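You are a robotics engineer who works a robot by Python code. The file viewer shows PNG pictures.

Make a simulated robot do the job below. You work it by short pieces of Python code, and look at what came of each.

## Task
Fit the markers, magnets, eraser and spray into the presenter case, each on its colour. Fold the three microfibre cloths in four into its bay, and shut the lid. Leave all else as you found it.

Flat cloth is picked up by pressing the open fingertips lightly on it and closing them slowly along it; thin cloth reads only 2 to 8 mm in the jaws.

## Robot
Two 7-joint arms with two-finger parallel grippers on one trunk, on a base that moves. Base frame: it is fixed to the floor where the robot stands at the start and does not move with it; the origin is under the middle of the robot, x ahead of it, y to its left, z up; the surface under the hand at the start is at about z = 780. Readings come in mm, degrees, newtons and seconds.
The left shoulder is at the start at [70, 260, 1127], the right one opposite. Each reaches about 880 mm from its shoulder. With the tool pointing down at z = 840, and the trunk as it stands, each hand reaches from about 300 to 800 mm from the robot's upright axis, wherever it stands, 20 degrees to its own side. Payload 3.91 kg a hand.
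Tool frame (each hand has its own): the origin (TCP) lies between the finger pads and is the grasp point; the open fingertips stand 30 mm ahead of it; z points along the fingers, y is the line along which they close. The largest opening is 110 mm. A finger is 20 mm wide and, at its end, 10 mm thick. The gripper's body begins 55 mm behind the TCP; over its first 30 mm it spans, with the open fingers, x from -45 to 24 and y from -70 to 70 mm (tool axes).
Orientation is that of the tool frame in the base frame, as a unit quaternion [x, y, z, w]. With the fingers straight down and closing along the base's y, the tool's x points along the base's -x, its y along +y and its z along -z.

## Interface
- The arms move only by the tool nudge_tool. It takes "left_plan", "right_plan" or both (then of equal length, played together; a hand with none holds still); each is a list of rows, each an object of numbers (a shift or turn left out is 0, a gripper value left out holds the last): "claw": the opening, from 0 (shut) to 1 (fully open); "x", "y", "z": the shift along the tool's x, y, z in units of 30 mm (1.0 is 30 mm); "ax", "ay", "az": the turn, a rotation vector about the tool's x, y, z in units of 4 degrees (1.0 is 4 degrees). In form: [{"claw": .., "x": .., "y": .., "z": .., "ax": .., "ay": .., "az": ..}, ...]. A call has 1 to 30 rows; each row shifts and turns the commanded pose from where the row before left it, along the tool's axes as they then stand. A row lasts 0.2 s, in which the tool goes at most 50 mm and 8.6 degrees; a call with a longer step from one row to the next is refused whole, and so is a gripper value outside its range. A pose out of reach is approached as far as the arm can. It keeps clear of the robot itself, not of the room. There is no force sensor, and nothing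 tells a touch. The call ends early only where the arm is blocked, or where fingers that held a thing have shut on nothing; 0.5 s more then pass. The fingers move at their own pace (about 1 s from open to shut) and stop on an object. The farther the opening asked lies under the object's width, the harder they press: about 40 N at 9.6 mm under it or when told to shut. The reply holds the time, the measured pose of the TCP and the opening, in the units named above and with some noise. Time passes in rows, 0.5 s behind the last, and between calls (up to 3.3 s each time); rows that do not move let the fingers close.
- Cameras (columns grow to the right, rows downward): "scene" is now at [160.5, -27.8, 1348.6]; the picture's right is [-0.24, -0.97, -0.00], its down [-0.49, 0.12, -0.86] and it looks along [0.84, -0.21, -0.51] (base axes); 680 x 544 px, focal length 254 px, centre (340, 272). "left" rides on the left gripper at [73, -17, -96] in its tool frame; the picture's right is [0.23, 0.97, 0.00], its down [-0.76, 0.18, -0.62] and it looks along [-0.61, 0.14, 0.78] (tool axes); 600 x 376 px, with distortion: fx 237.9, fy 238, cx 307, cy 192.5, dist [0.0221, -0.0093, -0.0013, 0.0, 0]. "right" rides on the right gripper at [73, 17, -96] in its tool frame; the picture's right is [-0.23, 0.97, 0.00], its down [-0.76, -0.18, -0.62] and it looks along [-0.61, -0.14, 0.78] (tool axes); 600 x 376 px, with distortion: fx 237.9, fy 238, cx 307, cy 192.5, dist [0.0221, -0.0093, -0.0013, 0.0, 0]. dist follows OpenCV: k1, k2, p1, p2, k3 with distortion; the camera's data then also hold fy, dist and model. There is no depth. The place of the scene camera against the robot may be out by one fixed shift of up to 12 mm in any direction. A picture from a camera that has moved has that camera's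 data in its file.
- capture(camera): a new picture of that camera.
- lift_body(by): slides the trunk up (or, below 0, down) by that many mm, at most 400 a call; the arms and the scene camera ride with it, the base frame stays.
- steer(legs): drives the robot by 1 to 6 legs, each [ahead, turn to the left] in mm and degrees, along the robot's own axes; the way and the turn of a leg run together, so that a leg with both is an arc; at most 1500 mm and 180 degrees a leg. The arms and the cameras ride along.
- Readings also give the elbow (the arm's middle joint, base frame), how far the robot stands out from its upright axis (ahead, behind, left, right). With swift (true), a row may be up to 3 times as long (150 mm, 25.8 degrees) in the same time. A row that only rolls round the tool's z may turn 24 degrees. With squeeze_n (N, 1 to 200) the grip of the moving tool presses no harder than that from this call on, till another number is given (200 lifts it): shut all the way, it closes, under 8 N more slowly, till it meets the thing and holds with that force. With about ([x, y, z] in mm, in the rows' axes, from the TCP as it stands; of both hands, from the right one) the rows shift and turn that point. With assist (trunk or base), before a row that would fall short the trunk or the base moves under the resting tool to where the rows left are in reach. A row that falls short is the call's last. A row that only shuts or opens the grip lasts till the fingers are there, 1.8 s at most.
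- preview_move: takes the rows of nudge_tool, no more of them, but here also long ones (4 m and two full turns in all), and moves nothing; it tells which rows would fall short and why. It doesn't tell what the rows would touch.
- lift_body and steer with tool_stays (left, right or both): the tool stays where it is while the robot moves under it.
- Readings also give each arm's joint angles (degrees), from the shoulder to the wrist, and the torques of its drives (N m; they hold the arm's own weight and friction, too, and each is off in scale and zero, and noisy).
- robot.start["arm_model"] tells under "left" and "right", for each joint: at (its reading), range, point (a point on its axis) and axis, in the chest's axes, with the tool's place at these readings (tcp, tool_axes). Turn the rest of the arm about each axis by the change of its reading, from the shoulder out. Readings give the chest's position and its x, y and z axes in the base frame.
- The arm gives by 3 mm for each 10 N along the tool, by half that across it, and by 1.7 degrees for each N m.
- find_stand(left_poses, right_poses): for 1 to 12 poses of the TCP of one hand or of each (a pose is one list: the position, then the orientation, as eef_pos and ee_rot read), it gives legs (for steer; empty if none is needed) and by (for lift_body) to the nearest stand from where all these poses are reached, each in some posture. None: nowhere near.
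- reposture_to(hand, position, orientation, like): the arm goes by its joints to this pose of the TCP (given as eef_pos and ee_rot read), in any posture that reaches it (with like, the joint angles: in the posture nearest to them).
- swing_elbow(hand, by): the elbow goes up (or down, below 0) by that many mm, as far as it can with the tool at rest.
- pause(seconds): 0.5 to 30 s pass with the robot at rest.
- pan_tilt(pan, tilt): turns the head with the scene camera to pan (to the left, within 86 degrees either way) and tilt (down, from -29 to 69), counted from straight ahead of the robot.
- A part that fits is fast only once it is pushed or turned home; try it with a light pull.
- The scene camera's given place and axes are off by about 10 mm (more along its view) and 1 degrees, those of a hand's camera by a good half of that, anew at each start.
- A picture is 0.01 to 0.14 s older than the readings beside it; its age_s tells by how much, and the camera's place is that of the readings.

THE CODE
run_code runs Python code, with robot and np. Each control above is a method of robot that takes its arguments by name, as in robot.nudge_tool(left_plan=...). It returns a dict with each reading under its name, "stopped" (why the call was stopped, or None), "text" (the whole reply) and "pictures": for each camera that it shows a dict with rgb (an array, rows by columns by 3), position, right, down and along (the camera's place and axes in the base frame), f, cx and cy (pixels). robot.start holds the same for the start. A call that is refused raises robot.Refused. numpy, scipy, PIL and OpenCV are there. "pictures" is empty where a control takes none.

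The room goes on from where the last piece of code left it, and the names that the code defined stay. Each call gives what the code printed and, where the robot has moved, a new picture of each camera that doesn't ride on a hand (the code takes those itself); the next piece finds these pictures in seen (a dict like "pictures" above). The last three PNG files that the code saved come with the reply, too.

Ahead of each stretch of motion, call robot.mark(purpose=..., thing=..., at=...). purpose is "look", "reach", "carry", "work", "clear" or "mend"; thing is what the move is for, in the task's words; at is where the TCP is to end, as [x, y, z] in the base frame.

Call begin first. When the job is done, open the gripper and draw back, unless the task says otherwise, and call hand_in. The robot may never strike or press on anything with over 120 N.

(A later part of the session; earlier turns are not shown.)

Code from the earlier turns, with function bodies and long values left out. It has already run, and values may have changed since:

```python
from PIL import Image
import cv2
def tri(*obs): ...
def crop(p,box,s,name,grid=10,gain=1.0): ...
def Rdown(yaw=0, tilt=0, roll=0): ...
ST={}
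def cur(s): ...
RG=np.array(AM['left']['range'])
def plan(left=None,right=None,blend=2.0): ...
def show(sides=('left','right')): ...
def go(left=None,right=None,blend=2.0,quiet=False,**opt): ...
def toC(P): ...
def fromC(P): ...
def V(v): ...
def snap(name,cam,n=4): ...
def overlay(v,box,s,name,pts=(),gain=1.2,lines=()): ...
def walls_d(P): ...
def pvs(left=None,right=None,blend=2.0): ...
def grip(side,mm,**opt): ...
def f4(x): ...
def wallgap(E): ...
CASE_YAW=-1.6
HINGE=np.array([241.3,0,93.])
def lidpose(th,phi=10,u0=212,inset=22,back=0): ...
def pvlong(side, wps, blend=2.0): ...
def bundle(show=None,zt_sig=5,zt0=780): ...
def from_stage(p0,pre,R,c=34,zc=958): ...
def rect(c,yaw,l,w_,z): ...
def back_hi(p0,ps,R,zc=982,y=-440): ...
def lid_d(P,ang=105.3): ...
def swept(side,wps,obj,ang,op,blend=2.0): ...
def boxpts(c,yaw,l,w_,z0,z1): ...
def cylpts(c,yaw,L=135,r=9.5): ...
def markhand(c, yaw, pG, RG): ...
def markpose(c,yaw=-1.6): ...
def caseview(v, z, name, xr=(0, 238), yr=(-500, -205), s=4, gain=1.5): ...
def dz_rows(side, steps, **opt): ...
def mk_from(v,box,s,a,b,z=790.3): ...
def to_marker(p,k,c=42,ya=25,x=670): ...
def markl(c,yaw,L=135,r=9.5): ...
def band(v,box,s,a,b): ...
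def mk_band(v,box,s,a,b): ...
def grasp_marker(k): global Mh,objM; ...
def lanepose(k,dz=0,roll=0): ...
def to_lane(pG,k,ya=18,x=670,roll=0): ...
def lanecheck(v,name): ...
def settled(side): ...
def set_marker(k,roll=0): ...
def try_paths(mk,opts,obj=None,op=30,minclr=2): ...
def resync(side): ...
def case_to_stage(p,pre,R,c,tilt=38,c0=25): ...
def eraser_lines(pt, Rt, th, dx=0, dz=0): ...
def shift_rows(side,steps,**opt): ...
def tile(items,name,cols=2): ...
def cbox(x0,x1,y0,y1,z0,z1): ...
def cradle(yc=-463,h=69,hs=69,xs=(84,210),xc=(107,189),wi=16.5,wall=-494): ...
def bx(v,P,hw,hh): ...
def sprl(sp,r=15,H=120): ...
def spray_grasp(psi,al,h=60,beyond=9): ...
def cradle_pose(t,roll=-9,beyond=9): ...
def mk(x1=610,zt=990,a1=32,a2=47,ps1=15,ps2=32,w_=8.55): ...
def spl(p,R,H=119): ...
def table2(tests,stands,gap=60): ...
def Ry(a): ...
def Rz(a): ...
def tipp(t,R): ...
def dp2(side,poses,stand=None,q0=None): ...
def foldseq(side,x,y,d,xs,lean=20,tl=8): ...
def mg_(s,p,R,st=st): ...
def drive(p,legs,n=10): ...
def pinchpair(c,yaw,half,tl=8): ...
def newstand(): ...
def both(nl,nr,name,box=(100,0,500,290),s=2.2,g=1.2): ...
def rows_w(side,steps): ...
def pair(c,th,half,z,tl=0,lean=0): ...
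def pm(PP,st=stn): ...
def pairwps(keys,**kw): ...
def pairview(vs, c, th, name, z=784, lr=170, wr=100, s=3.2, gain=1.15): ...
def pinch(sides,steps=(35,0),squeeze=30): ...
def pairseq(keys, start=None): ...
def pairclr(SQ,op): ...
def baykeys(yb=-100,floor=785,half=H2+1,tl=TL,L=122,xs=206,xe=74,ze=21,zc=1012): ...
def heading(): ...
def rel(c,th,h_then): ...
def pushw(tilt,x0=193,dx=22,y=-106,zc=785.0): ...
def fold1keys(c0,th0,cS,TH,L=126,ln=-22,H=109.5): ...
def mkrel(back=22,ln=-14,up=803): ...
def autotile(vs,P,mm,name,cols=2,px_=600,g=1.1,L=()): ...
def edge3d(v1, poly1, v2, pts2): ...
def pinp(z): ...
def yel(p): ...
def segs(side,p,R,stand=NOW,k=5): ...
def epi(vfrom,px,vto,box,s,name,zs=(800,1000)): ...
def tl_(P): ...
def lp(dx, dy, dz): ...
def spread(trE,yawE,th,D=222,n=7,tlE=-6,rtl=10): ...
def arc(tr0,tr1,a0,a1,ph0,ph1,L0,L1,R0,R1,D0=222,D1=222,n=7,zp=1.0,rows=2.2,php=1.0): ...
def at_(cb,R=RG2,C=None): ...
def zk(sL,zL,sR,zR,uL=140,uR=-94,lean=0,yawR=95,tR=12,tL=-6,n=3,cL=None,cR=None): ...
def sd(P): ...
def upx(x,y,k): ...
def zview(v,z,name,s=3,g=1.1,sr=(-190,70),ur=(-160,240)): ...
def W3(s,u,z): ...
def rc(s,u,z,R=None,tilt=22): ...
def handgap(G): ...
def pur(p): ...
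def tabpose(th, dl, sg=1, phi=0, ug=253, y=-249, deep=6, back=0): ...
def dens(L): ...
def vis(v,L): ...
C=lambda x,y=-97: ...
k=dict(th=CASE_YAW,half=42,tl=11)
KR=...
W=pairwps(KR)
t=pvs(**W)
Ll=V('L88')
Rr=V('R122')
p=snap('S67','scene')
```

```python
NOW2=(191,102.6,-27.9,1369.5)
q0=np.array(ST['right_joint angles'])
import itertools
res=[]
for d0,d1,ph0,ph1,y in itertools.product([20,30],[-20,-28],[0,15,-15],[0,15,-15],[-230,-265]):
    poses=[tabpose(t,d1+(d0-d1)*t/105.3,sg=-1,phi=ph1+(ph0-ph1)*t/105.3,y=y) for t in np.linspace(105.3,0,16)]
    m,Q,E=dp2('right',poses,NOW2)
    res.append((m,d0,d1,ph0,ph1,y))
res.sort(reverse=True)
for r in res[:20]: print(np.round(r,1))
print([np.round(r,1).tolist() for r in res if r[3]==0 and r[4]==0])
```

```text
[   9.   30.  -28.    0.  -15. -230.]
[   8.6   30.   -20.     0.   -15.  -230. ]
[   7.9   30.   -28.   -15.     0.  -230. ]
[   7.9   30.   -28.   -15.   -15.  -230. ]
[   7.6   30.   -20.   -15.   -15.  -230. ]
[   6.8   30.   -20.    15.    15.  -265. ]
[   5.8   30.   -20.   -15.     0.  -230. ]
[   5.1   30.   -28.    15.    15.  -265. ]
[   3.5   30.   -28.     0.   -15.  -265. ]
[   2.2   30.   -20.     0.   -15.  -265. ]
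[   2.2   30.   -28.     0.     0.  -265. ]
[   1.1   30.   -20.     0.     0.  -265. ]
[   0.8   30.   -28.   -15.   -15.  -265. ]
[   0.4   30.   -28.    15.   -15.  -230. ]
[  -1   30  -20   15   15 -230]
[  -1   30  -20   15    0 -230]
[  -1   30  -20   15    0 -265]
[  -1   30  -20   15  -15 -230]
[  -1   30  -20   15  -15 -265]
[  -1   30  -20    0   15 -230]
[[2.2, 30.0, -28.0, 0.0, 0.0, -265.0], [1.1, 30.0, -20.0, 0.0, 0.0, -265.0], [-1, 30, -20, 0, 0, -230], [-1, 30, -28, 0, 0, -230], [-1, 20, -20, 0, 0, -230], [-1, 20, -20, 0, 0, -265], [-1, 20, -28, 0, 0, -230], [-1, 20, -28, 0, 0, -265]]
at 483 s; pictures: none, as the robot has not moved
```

```python
print(RG.T)
ths=np.linspace(105.3,0,28)
poses=[tabpose(t,-28+58*t/105.3,sg=-1) for t in ths]
m,Q,E=dp2('right',poses,NOW2);print(m)
if m>0:
    for t,q,e,pp in list(zip(ths,Q,E,poses))[::2]: print(round(t),q.round(),e.round(),pp[0].round())
poses=[lidpose(t) for t in ths]
m,Q,E=dp2('left',poses,NOW2);print(m)
if m>0:
    for t,q,e,pp in list(zip(ths,Q,E,poses))[::3]: print(round(t),q.round(),e.round(),pp[0].round())
for sg in(1,-1):
  for ph0,ph1 in [(0,0),(20,20),(30,30),(40,40),(20,40),(40,20)]:
    poses=[tabpose(t,-25+50*t/105.3,sg=sg,phi=ph1+(ph0-ph1)*t/105.3,y=-225) for t in ths]
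    m,Q,E=dp2('left',poses,NOW2);print('left tab',sg,ph0,ph1,m,None if m<0 else (Q[0].round(),Q[-1].round()))
```

```text
[[ -66.  -23. -147.    2.  -84. -115. -172.]
 [ 170.  147.  147.  144.   84.  115.  172.]]
10.649657726714707
105 [  97.  -12. -136.   24.  -55.   41.   27.] [ 501. -241. 1394.] [ 818. -307. 1140.]
98 [ 103.    3. -118.   56.  -57.   17.   33.] [ 464. -330. 1438.] [ 783. -306. 1146.]
90 [ 105.   12. -117.   75.  -53.    7.   41.] [ 432. -376. 1455.] [ 747. -305. 1148.]
82 [ 105.   19. -114.   89.  -53.   -3.   45.] [ 402. -413. 1452.] [ 711. -304. 1145.]
74 [ 103.   25. -111.  100.  -54.  -12.   47.] [ 375. -443. 1438.] [ 676. -303. 1138.]
66 [ 100.   31. -109.  110.  -53.  -21.   48.] [ 350. -466. 1420.] [ 643. -302. 1126.]
58 [  99.   35. -112.  118.  -49.  -30.   48.] [ 328. -483. 1407.] [ 611. -301. 1109.]
51 [  98.   38. -118.  124.  -41.  -38.   45.] [ 309. -494. 1397.] [ 581. -301. 1089.]
43 [  94.   42. -122.  127.  -29.  -47.   35.] [ 286. -507. 1372.] [ 555. -300. 1064.]
35 [  85.   47. -125.  129.  -10.  -52.   16.] [ 252. -518. 1330.] [ 532. -299. 1037.]
27 [  72.   51. -122.  128.   13.  -53.  -10.] [ 210. -519. 1273.] [ 513. -299. 1006.]
20 [  57.   53. -117.  124.   30.  -48.  -29.] [ 178. -508. 1222.] [ 498. -298.  974.]
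12 [  48.   52. -114.  119.   40.  -40.  -38.] [ 160. -492. 1187.] [ 488. -298.  939.]
4 [  41.   49. -113.  111.   46.  -32.  -41.] [ 152. -475. 1158.] [ 482. -298.  904.]
28.146277240284846
105 [ 38.  34. -36.  81. -44.  18.  55.] [ 662.  373. 1132.] [ 822.  -51. 1082.]
94 [ 29.  31. -24.  94. -49.   7.  44.] [ 624.  378. 1094.] [ 778.  -49. 1090.]
82 [ 21.  27. -17. 104. -51.  -2.  32.] [ 582.  377. 1061.] [ 734.  -48. 1088.]
70 [ 12.  22. -11. 111. -53.  -9.  18.] [ 531.  370. 1031.] [ 691.  -47. 1078.]
58 [  4.  15.  -7. 115. -55. -12.  -0.] [ 471.  358. 1007.] [ 651.  -46. 1059.]
47 [ -3.  10.  -5. 116. -54. -13. -20.] [412. 352. 995.] [ 615.  -45. 1033.]
35 [ -8.  16. -16. 114. -37.  -7. -38.] [ 400.  393. 1002.] [ 586.  -44. 1000.]
23 [ -9.  21. -28. 108. -23.   1. -54.] [ 406.  418. 1010.] [564. -43. 961.]
12 [ -6.  24. -40. 100. -10.  11. -67.] [ 424.  425. 1014.] [550. -43. 919.]
0 [ -2.  24. -50.  89.  -1.  22. -77.] [ 442.  413. 1013.] [545. -43. 875.]
left tab 1 0 0 -1 None
left tab 1 20 20 -1 None
left tab 1 30 30 -1 None
left tab 1 40 40 6.030344212194411 (array([ 88.,   5., -94.,  55., -44.,   2.,  74.]), array([  21.,  -17., -101.,   54.,   65.,  -36.,  -42.]))
left tab 1 20 40 0.7214842771767849 (array([ 73., -16.,  -9.,  27., -49., -75.,   3.]), array([  47.,  -22., -145.,   61.,   49.,  -78.,   11.]))
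left tab 1 40 20 -1 None
left tab -1 0 0 -1 None
left tab -1 20 20 -1 None
left tab -1 30 30 -1 None
left tab -1 40 40 0.9966207314619453 (array([  88.,    5.,  -94.,   55.,  -44.,    2., -106.]), array([  46.,  -22., -144.,   60.,   51.,  -78., -171.]))
left tab -1 20 40 0.6989596946776544 (array([ 66., -19.,  -2.,  39., -30., -85., 163.]), array([  26.,  -17., -112.,   54.,   67.,  -46.,  147.]))
left tab -1 40 20 -1 None
at 483 s; pictures: none, as the robot has not moved
```

```python
def fingpts(op):
    o={}
    for s in(-1,1):
        g=[(x,s*(op/2+t),z) for x in(-10,10) for t in(0,) for z in np.linspace(30,-10,21)]+[(x,s*(op/2+t),30) for x in(-10,10) for t in np.linspace(0,10,6)]
        o[s]=np.array(g,float)
    return o
def cagecl(th,p,R,op):
    F=fingpts(op);return [round(float(lid_d(R.apply(F[s])+p,th).min()),1) for s in(1,-1)]+[round(float(min(walls_d(R.apply(F[s])+p).min() for s in(1,-1))),1)]
for d0 in(30,36,42):
  for ph0 in(0,-10):
    for y in(-235,-250):
        poses=[tabpose(t,-28+(d0+28)*t/105.3,sg=-1,y=y,phi=ph0*t/105.3) for t in ths]
        m,Q,E=dp2('right',poses,NOW2)
        print(d0,ph0,y,round(m,1),None if m<0 else Q[0].round(),[cagecl(ths[i],*poses[i],22) for i in(0,4,14,27)])
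```

```text
30 0 -235 11.4 [  99.  -12. -135.   30.  -54.   39.   31.] [[4.5, 1.3, 241.3], [6.1, 2.6, 242.8], [9.0, 7.0, 188.5], [3.2, 2.9, 11.6]]
30 0 -250 10.4 [  97.  -12. -137.   24.  -55.   41.   27.] [[4.5, 1.3, 241.3], [6.1, 2.6, 242.8], [9.0, 7.0, 190.0], [3.2, 2.9, 11.6]]
30 -10 -235 11.5 [  96.  -10. -136.   22.  -50.   50.   27.] [[3.7, 1.1, 239.9], [5.5, 2.5, 241.5], [9.0, 7.0, 189.1], [3.2, 2.9, 11.6]]
30 -10 -250 7.8 [  96.  -10. -139.   21.  -47.   53.   29.] [[3.7, 1.1, 239.9], [5.5, 2.5, 241.5], [9.0, 7.0, 190.6], [3.2, 2.9, 11.6]]
36 0 -235 14.6 [  97.   -2. -111.   41.  -61.   13.   23.] [[3.4, 0.2, 239.7], [5.2, 1.6, 241.3], [8.7, 6.4, 187.9], [3.2, 2.9, 11.6]]
36 0 -250 15.8 [  98.   -2. -114.   40.  -59.   16.   23.] [[3.4, 0.2, 239.7], [5.2, 1.6, 241.3], [8.7, 6.4, 189.4], [3.2, 2.9, 11.6]]
36 -10 -235 15.6 [ 100.    0. -123.   44.  -46.   31.   31.] [[2.4, 0.1, 238.4], [4.5, 1.7, 240.0], [8.7, 6.4, 188.5], [3.2, 2.9, 11.6]]
36 -10 -250 16.8 [  99.    0. -122.   40.  -48.   32.   27.] [[2.4, 0.1, 238.4], [4.5, 1.7, 240.0], [8.7, 6.4, 190.0], [3.2, 2.9, 11.6]]
42 0 -235 14.5 [  97.    4. -108.   55.  -56.    3.   28.] [[2.2, 0.2, 238.4], [4.2, 1.2, 239.9], [8.3, 5.8, 187.3], [3.2, 2.9, 11.6]]
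42 0 -250 15.7 [  97.    5. -108.   54.  -56.    4.   27.] [[2.2, 0.2, 238.4], [4.2, 1.2, 239.9], [8.3, 5.8, 188.9], [3.2, 2.9, 11.6]]
42 -10 -235 15.5 [  95.    7. -106.   51.  -52.   13.   23.] [[1.1, 0.0, 237.1], [3.5, 0.9, 238.7], [8.3, 5.7, 187.9], [3.2, 2.9, 11.6]]
42 -10 -250 16.8 [  95.    8. -106.   49.  -52.   15.   21.] [[1.1, 0.0, 237.1], [3.5, 0.9, 238.7], [8.3, 5.7, 189.4], [3.2, 2.9, 11.6]]
at 483 s; pictures: none, as the robot has not moved
```

```python
TP=lambda t,back=0,**k: tabpose(t,-28+64*t/105.3,sg=-1,y=-250,back=back,**k)
pp,Rp=TP(105.3,back=42)
print(pp.round(),TP(105.3)[0].round())
pl,Rl=cur('left')
RLw=Rz(CASE_YAW)*Rdown(-90,8)
WR=[dict(p=[690,-265,1130],R=Rp,c=46),dict(p=pp+[-25,3,8],R=Rp),dict(p=pp,R=Rp,v=20)]
WL=[dict(p=[540,40,995],c=50),dict(p=[505,120,975],R=RLw,v=30)]
print(pvs(left=WL,right=WR))
kw,G=plan(WL,WR)
print(pairclr(G,46))
try: print('gap',handgap(G))
except Exception as e: print(e)
for s in G:
    m,Q,E=dp2(s,G[s],NOW2,np.array(ST[s+'_joint angles']));print(s,m)
    if m>0: print(Q[::2].round(),E[::2].round())
```

```text
[ 801. -308. 1178.] [ 815. -308. 1139.]
11 every row is in reach
{'left': [152.0, 66.3], 'right': [29.6, 79.1]}
gap [58, 90, 138, 185, 228, 271, 319, 363, 387, 394, 396]
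left 1.114918915297551
[[  87.    3. -119.  107.  -58.  -22.  127.]
 [  92.    5. -124.  122.  -56.  -28.  137.]
 [  98.    2. -137.  135.  -46.  -36.  145.]
 [  96.    4. -143.  141.  -43.  -42.  144.]
 [  93.    6. -144.  143.  -41.  -44.  142.]
 [  93.    6. -144.  143.  -41.  -44.  142.]] [[ 704.  114. 1337.]
 [ 713.  127. 1364.]
 [ 704.  114. 1403.]
 [ 714.  130. 1382.]
 [ 721.  144. 1367.]
 [ 721.  144. 1367.]]
right 24.774837870630353
[[  87.   18. -116.   97.  -51.   -4.   51.]
 [  95.   17. -116.   98.  -52.   -4.   53.]
 [ 103.   16. -116.   95.  -54.   -2.   53.]
 [ 107.   12. -117.   83.  -54.    5.   47.]
 [ 107.    5. -118.   61.  -56.   16.   36.]
 [ 104.    2. -116.   51.  -59.   17.   30.]] [[ 415. -410. 1339.]
 [ 419. -407. 1389.]
 [ 419. -398. 1439.]
 [ 427. -377. 1468.]
 [ 453. -338. 1464.]
 [ 467. -320. 1446.]]
at 483 s; pictures: scene
```

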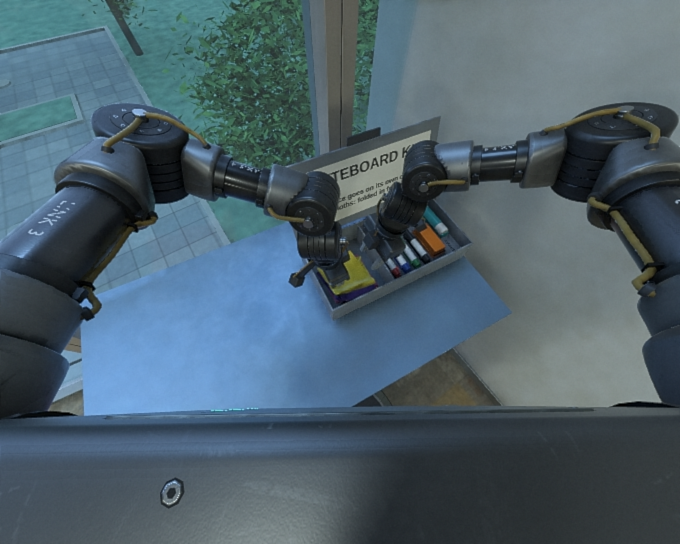

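```python
WL=[dict(p=[600,0,975],c=50),dict(p=[615,80,950],R=Rz(CASE_YAW)*Ry(-6)*Rdown(-90,11),v=25)]
t=pvs(left=WL,right=WR);print(t)
kw,G=plan(WL,WR)
cl=pairclr(G,46);print(cl)
m,Q,E=dp2('left',G['left'],NOW2,np.array(ST['left_joint angles']));print(m,Q[-1].round(),E[-1].round())
if 'every row' in t and m>8 and cl['left'][1]>30:
    robot.mark(purpose='reach',thing='lid',at=pp.round().tolist())
    go(left=WL,right=WR)
    snap('L89','left');snap('R123','right');snap('S68','scene')
    def lidlines(th):
        a=np.radians(th);u=np.array([-np.cos(a),0,np.sin(a)]);n=np.array([np.sin(a),0,np.cos(a)])
        f=lambda U,Y,N=0:fromC(HINGE+U*u+N*n+[0,Y,0])
        pts=[(0,0),(243,0),(243,-199),(266,-199),(266,-299),(243,-299),(243,-500),(0,-500)]
        return [np.array([f(*(np.array(a_)+(np.array(b_)-np.array(a_))*s)) for s in np.linspace(0,1,12)]) for a_,b_ in zip(pts[:-1],pts[1:])]
    overlay('R123',np.array([0,0,600,376]),2,'r.png',lines=lidlines(105.3))
    overlay('L89',np.array([0,0,600,376]),2,'l.png',lines=lidlines(105.3))
    overlay('S68',np.array([260,100,500,330]),5,'s.png',lines=lidlines(105.3))
```

```text
11 every row is in reach
{'left': [144.6, 64.4], 'right': [29.6, 79.1]}
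18.573955483731638 [  76.   32. -110.  125.  -65.  -36.  113.] [ 743.  303. 1276.]
left rows 11 miss [0.3, 0.9, -1.0] 0.25
right rows 11 miss [0.8, 0.5, -0.4] 0.26
left p [615.3, 80.9, 949.0] z [0.093, -0.194, -0.976] y [0.994, -0.03, 0.101] open 49.6 
   q [78.8, 30.9, -115.0, 125.5, -61.0, -35.3, 113.2] el [745.0, 297.0, 1290.0] 
   tq [18.52, -0.67, 5.82, 2.96, 0.41, -0.14, 0.02]
right p [801.4, -307.2, 1177.8] z [0.351, -0.013, -0.936] y [-0.936, 0.025, -0.351] open 47.4 
   q [101.8, 1.9, -109.7, 47.8, -63.8, 13.7, 24.9] el [470.0, -319.0, 1436.0] 
   tq [31.83, 1.54, 5.25, -1.81, 0.64, -0.15, 0.03]
t 485.2 base [189.2, 103.9, -27.9] chest [191.5, 102.9, 1368.8] stopped None
at 485 s; pictures: scene, r.png, l.png, s.png
```

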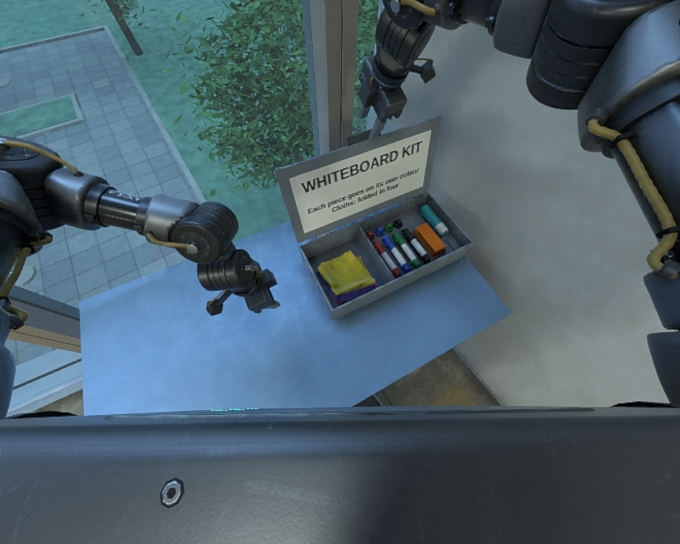

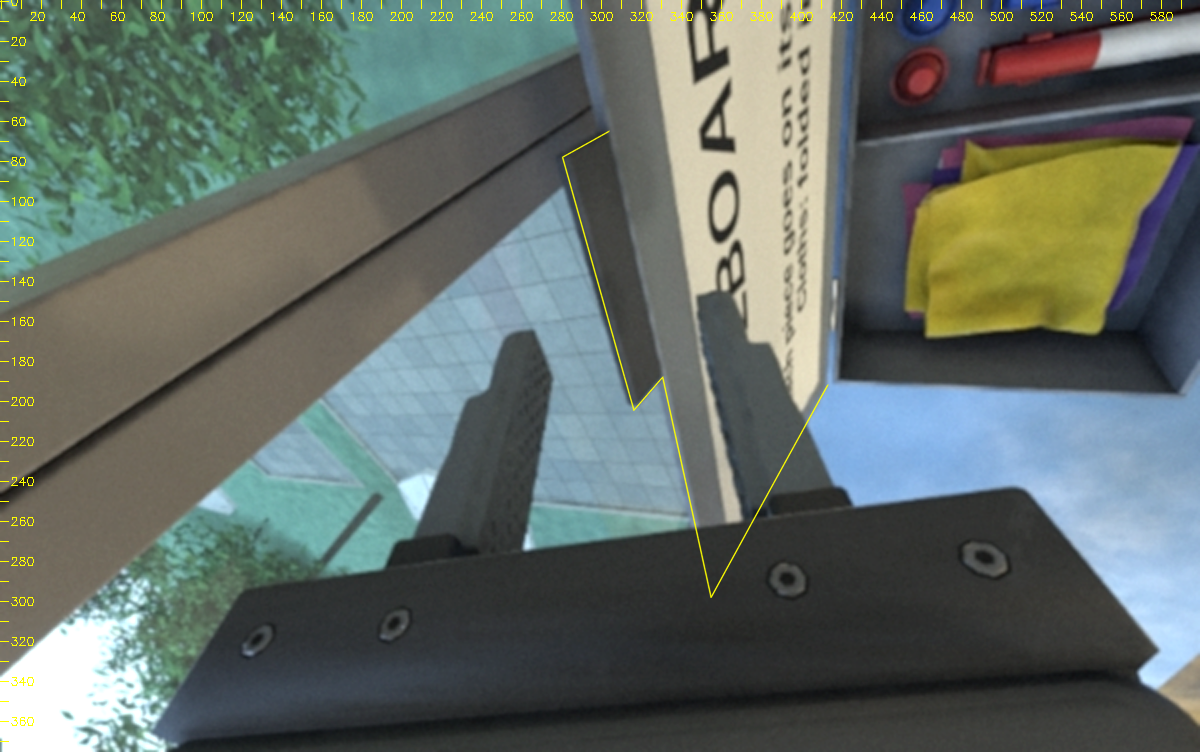

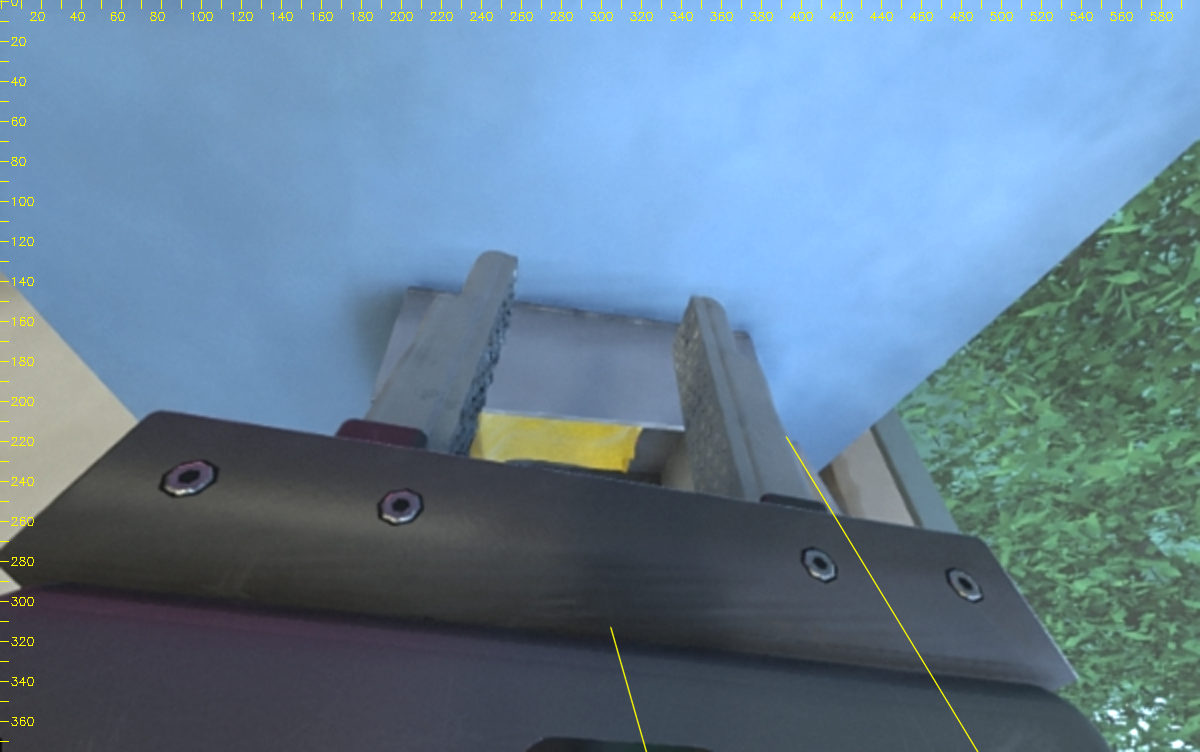

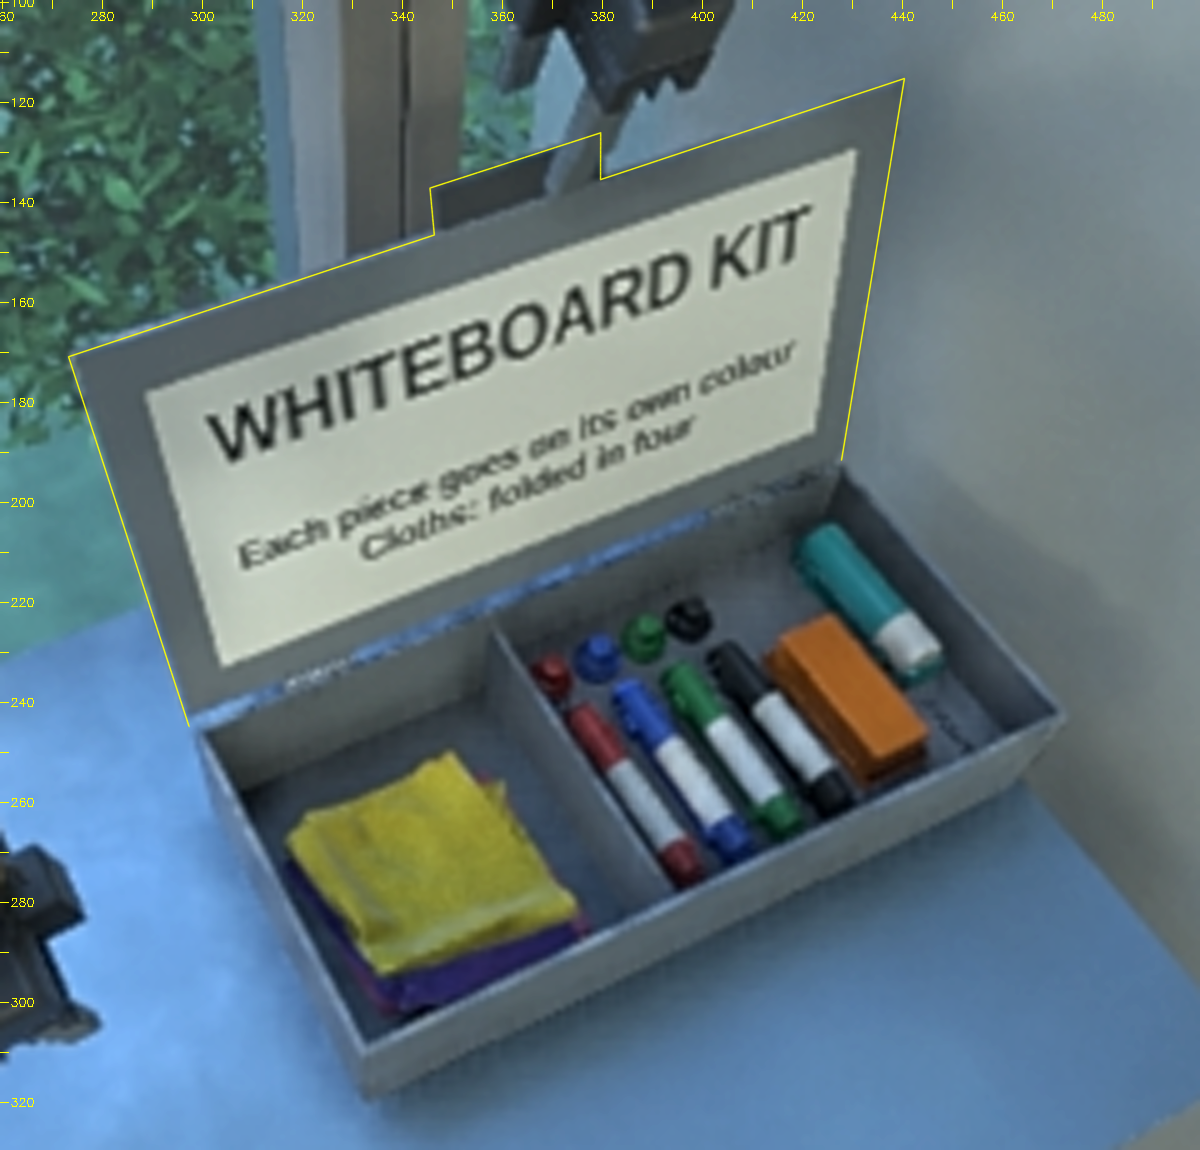

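```python
resync('right')
p0,R0=TP(105.3)
W=[dict(p=p0,R=R0,c=35,v=18),dict(zip(('p','R'),TP(104.5)),c=23,n=2)]
for t in np.arange(100,7,-4.0):
    W.append(dict(zip(('p','R'),TP(t)),v=(18 if t>88 else 30 if t>20 else 18)))
print(t)
kw,G=plan(None,W,1.5);print(len(G['right']),pvlong('right',W,1.5))
m,Q,E=dp2('right',G['right'],NOW2,np.array(ST['right_joint angles']));print(m)
for g,q,e in list(zip(G['right'],Q,E)): 
    tip=toC(g[0]+30*g[1].as_matrix()[:,2])-HINGE
    print(g[0].round(),round(g[2]),'r',round(np.hypot(tip[0],tip[2]),1),'a',round(np.degrees(np.arctan2(tip[2],-tip[0])),1),q.round(),e.round(),round(float(wallgap(e[None])[0])))
```

```text
8.0
24 24 every row is in reach
15.809648892051257
[ 803. -308. 1172.] 41 r 277.3 a 102.2 [ 103.    1. -116.   49.  -59.   18.   29.] [ 470. -316. 1441.] 348
[ 809. -308. 1157.] 37 r 264.1 a 104.0 [ 100.   -0. -113.   45.  -60.   16.   25.] [ 476. -310. 1423.] 353
[ 814. -308. 1143.] 31 r 251.9 a 105.9 [  98.   -1. -113.   41.  -60.   15.   23.] [ 480. -303. 1410.] 360
[ 814. -308. 1139.] 25 r 248.2 a 106.2 [  98.   -1. -115.   42.  -58.   16.   25.] [ 480. -304. 1411.] 359
[ 810. -308. 1140.] 23 r 248.1 a 105.4 [ 100.   -0. -119.   47.  -54.   18.   30.] [ 475. -311. 1422.] 352
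[ 798. -308. 1143.] 23 r 247.8 a 102.5 [ 100.    4. -115.   55.  -56.   11.   31.] [ 463. -335. 1425.] 329
[ 780. -307. 1145.] 23 r 247.7 a 98.6 [ 102.    8. -115.   65.  -53.    7.   36.] [ 447. -359. 1436.] 306
[ 762. -307. 1147.] 23 r 247.5 a 94.6 [ 104.   12. -115.   74.  -52.    3.   39.] [ 432. -379. 1444.] 287
[ 738. -306. 1147.] 23 r 247.2 a 89.3 [ 104.   17. -113.   83.  -51.   -3.   42.] [ 413. -403. 1445.] 264
[ 710. -305. 1144.] 23 r 247.0 a 82.8 [ 101.   23. -109.   92.  -54.  -11.   43.] [ 390. -431. 1432.] 238
[ 681. -304. 1138.] 23 r 246.9 a 76.4 [ 100.   27. -107.  101.  -53.  -17.   45.] [ 369. -452. 1423.] 218
[ 653. -304. 1129.] 23 r 246.8 a 69.9 [  98.   31. -106.  109.  -53.  -24.   46.] [ 348. -469. 1409.] 202
[ 627. -303. 1117.] 23 r 246.7 a 63.4 [  93.   36. -101.  115.  -55.  -31.   45.] [ 325. -487. 1378.] 186
[ 601. -302. 1103.] 23 r 246.6 a 56.9 [ 83.  40. -91. 120. -59. -38.  42.] [ 298. -499. 1329.] 175
[ 578. -301. 1085.] 23 r 246.6 a 50.4 [ 68.  43. -76. 124. -63. -45.  35.] [ 264. -500. 1264.] 176
[ 557. -301. 1065.] 23 r 246.6 a 44.0 [ 49.  44. -57. 127. -66. -51.  25.] [ 220. -483. 1191.] 196
[ 538. -300. 1043.] 23 r 246.6 a 37.5 [ 28.  40. -36. 128. -65. -54.   7.] [ 169. -441. 1117.] 241
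[ 521. -300. 1019.] 23 r 246.6 a 31.0 [ 17.  42. -33. 128. -44. -54. -14.] [ 115. -424. 1097.] 261
[ 508. -300.  996.] 23 r 246.8 a 25.0 [  8.  43. -33. 127. -26. -51. -32.] [  74. -406. 1085.] 282
[ 500. -299.  977.] 23 r 247.0 a 20.5 [  3.  42. -33. 125. -16. -47. -41.] [  53. -392. 1079.] 297
[ 494. -299.  961.] 23 r 247.1 a 16.6 [ -1.  42. -34. 123.  -9. -42. -48.] [  39. -381. 1075.] 308
[ 489. -299.  944.] 23 r 247.1 a 12.7 [ -3.  41. -34. 120.  -5. -38. -53.] [  29. -371. 1071.] 319
[ 486. -299.  928.] 23 r 247.3 a 9.2 [ -5.  40. -35. 117.  -1. -34. -56.] [  23. -363. 1067.] 328
[ 485. -299.  923.] 23 r 247.5 a 7.9 [ -5.  40. -35. 116.  -0. -32. -57.] [  21. -360. 1065.] 330
at 485 s; pictures: scene
```

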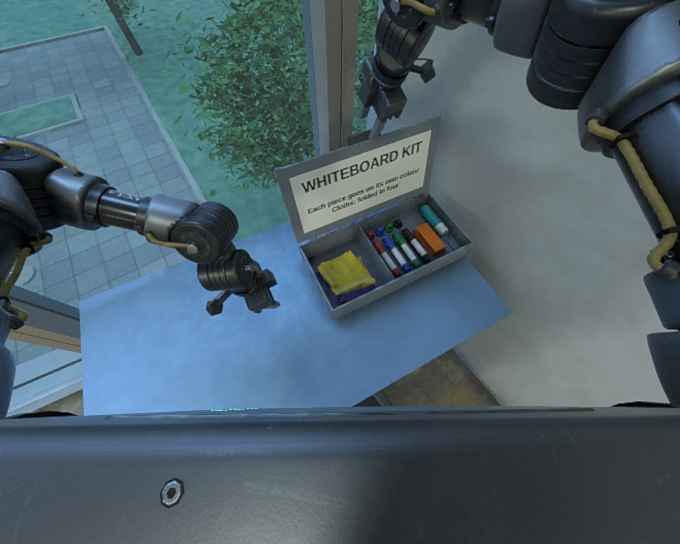

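```python
W=[dict(p=p0,R=R0,c=35,v=18),dict(zip(('p','R'),TP(104.5)),c=23,n=2)]
for t in np.arange(100,7,-4.0):
    W.append(dict(zip(('p','R'),TP(t)),v=(18 if t>88 else 28 if t>60 else 21 if t>20 else 18)))
t=pvs(None,W,1.5);print(t)
if 'every row' in t:
    robot.mark(purpose='work',thing='lid',at=TP(0)[0].round().tolist())
    go(right=W,blend=1.5)
    snap('L90','left');snap('R124','right');snap('S69','scene')
    overlay('R124',np.array([0,0,600,376]),2,'r.png',lines=lidlines(7.5))
    overlay('L90',np.array([150,100,450,280]),4,'l.png',lines=lidlines(7.5))
    overlay('S69',np.array([280,150,520,350]),5,'s.png',lines=lidlines(7.5))
```

```text
27 every row is in reach
right rows 27 miss [-0.1, 1.4, -0.5] 0.26
right p [484.4, -297.5, 922.1] z [0.854, -0.027, -0.52] y [-0.52, 0.016, -0.854] open 22.8 
   q [38.1, 51.8, -105.4, 115.8, 39.7, -35.7, -42.2] el [137.0, -478.0, 1161.0] 
   tq [14.62, 10.79, 5.3, 3.72, 1.55, 0.69, 0.08]
t 491.1 base [189.2, 103.9, -27.9] chest [190.9, 102.4, 1368.6] stopped None
at 491 s; pictures: scene, r.png, l.png, s.png
```

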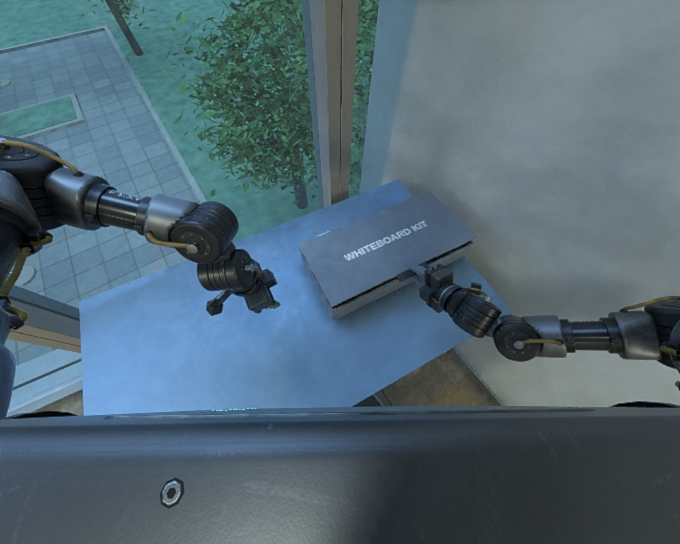

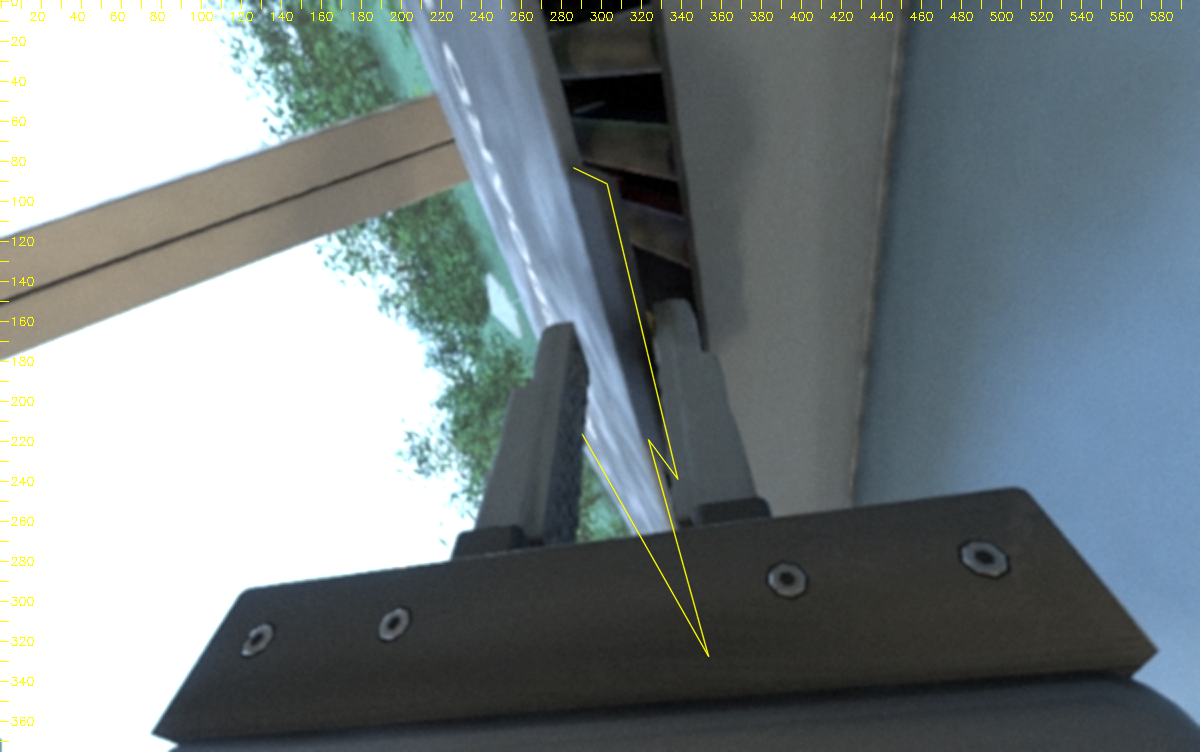

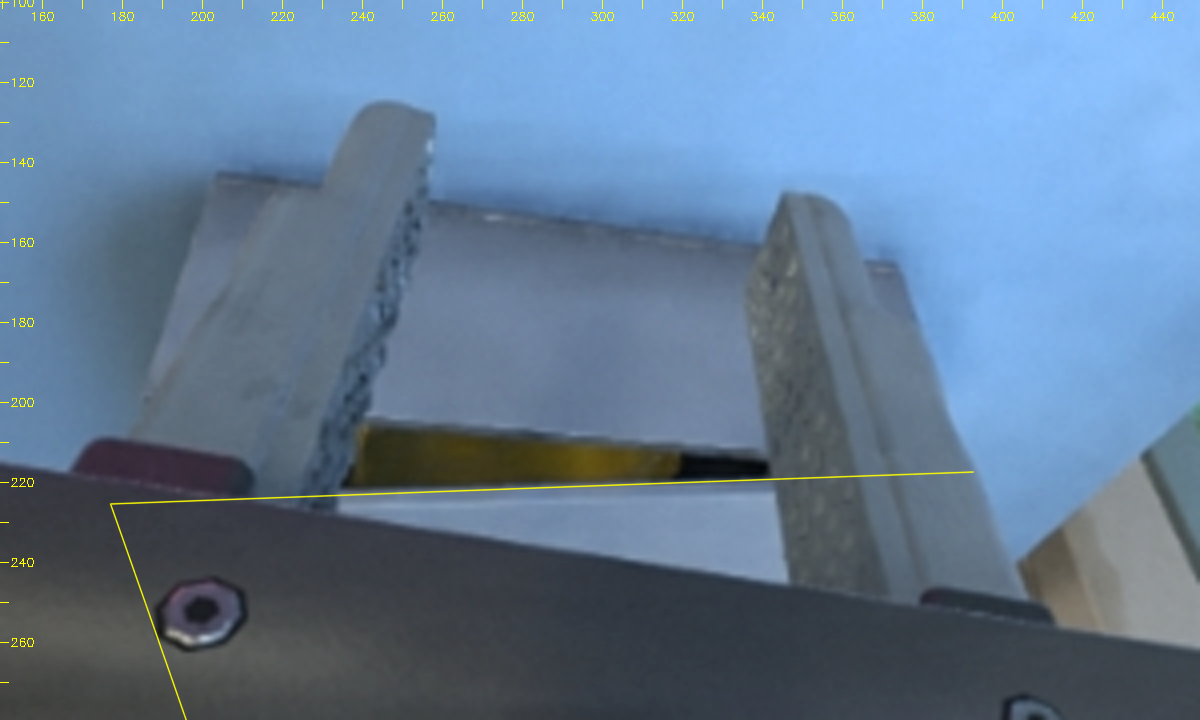

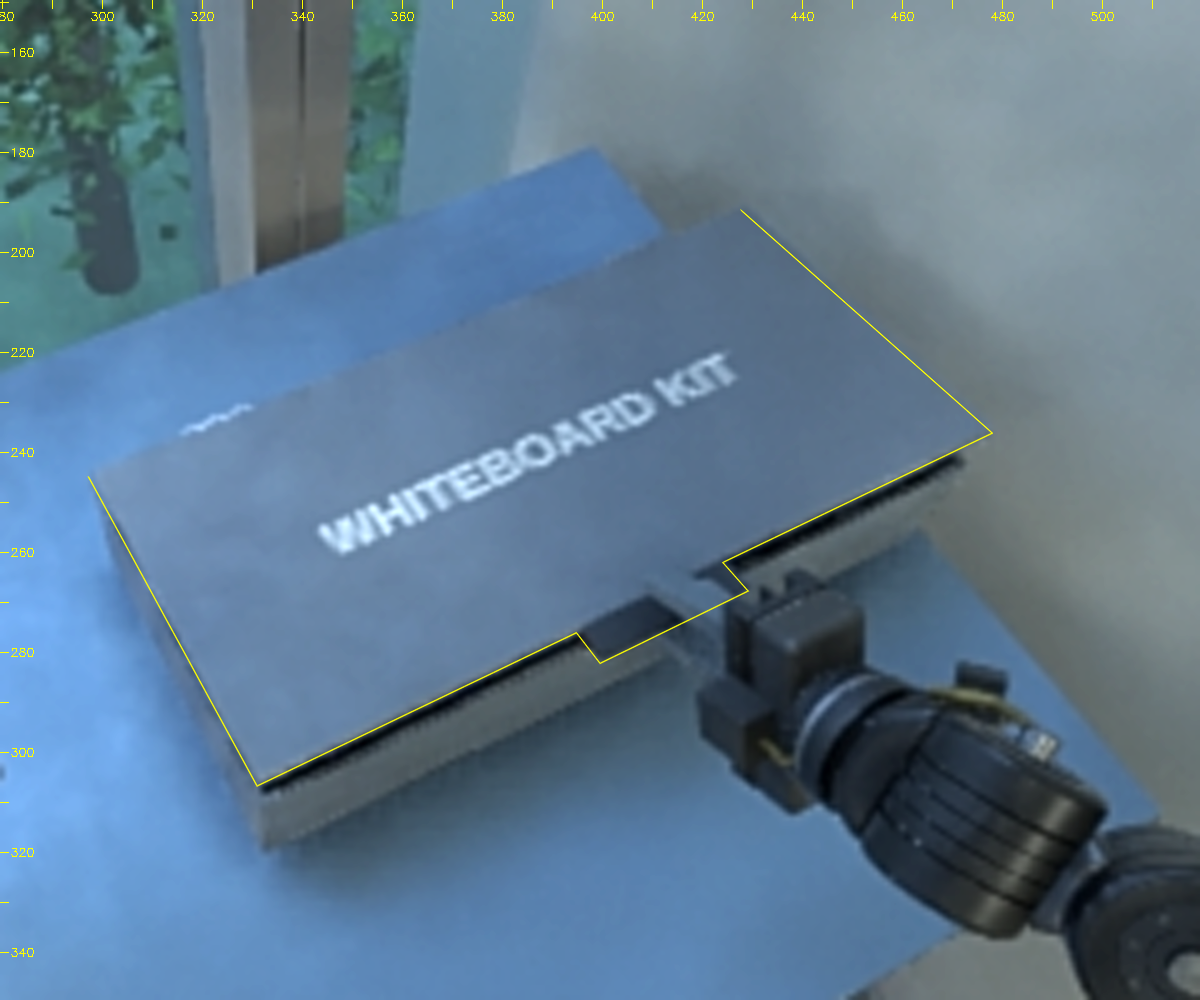

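```python
resync('right')
W=[dict(zip(('p','R'),TP(4)),v=12),dict(zip(('p','R'),TP(-1.0)),v=8)]
t=pvs(None,W,1.5);print(t,cagecl(0,*TP(-1.0),23))
if 'every row' in t:
    go(right=W,blend=1.5)
    snap('L91','left');snap('R125','right');snap('S70','scene')
    overlay('R125',np.array([180,0,480,280]),4,'r.png',gain=1.6)
    overlay('L91',np.array([150,100,450,280]),4,'l.png')
    overlay('S70',np.array([280,150,520,350]),5,'s.png',lines=lidlines(0))
```

```text
6 every row is in reach [7.6, -1.0, 8.1]
right rows 6 miss [0.3, 0.7, 0.8] 0.36
right p [481.4, -298.1, 882.5] z [0.888, -0.028, -0.459] y [-0.458, 0.013, -0.889] open 22.8 
   q [32.7, 48.3, -105.1, 106.4, 45.5, -26.6, -43.2] el [134.0, -458.0, 1133.0] 
   tq [12.36, 11.1, 3.71, 3.42, 1.01, 0.26, 0.05]
t 492.6 base [189.2, 103.9, -27.9] chest [191.4, 102.1, 1368.5] stopped None
at 493 s; pictures: scene, r.png, l.png, s.png
```

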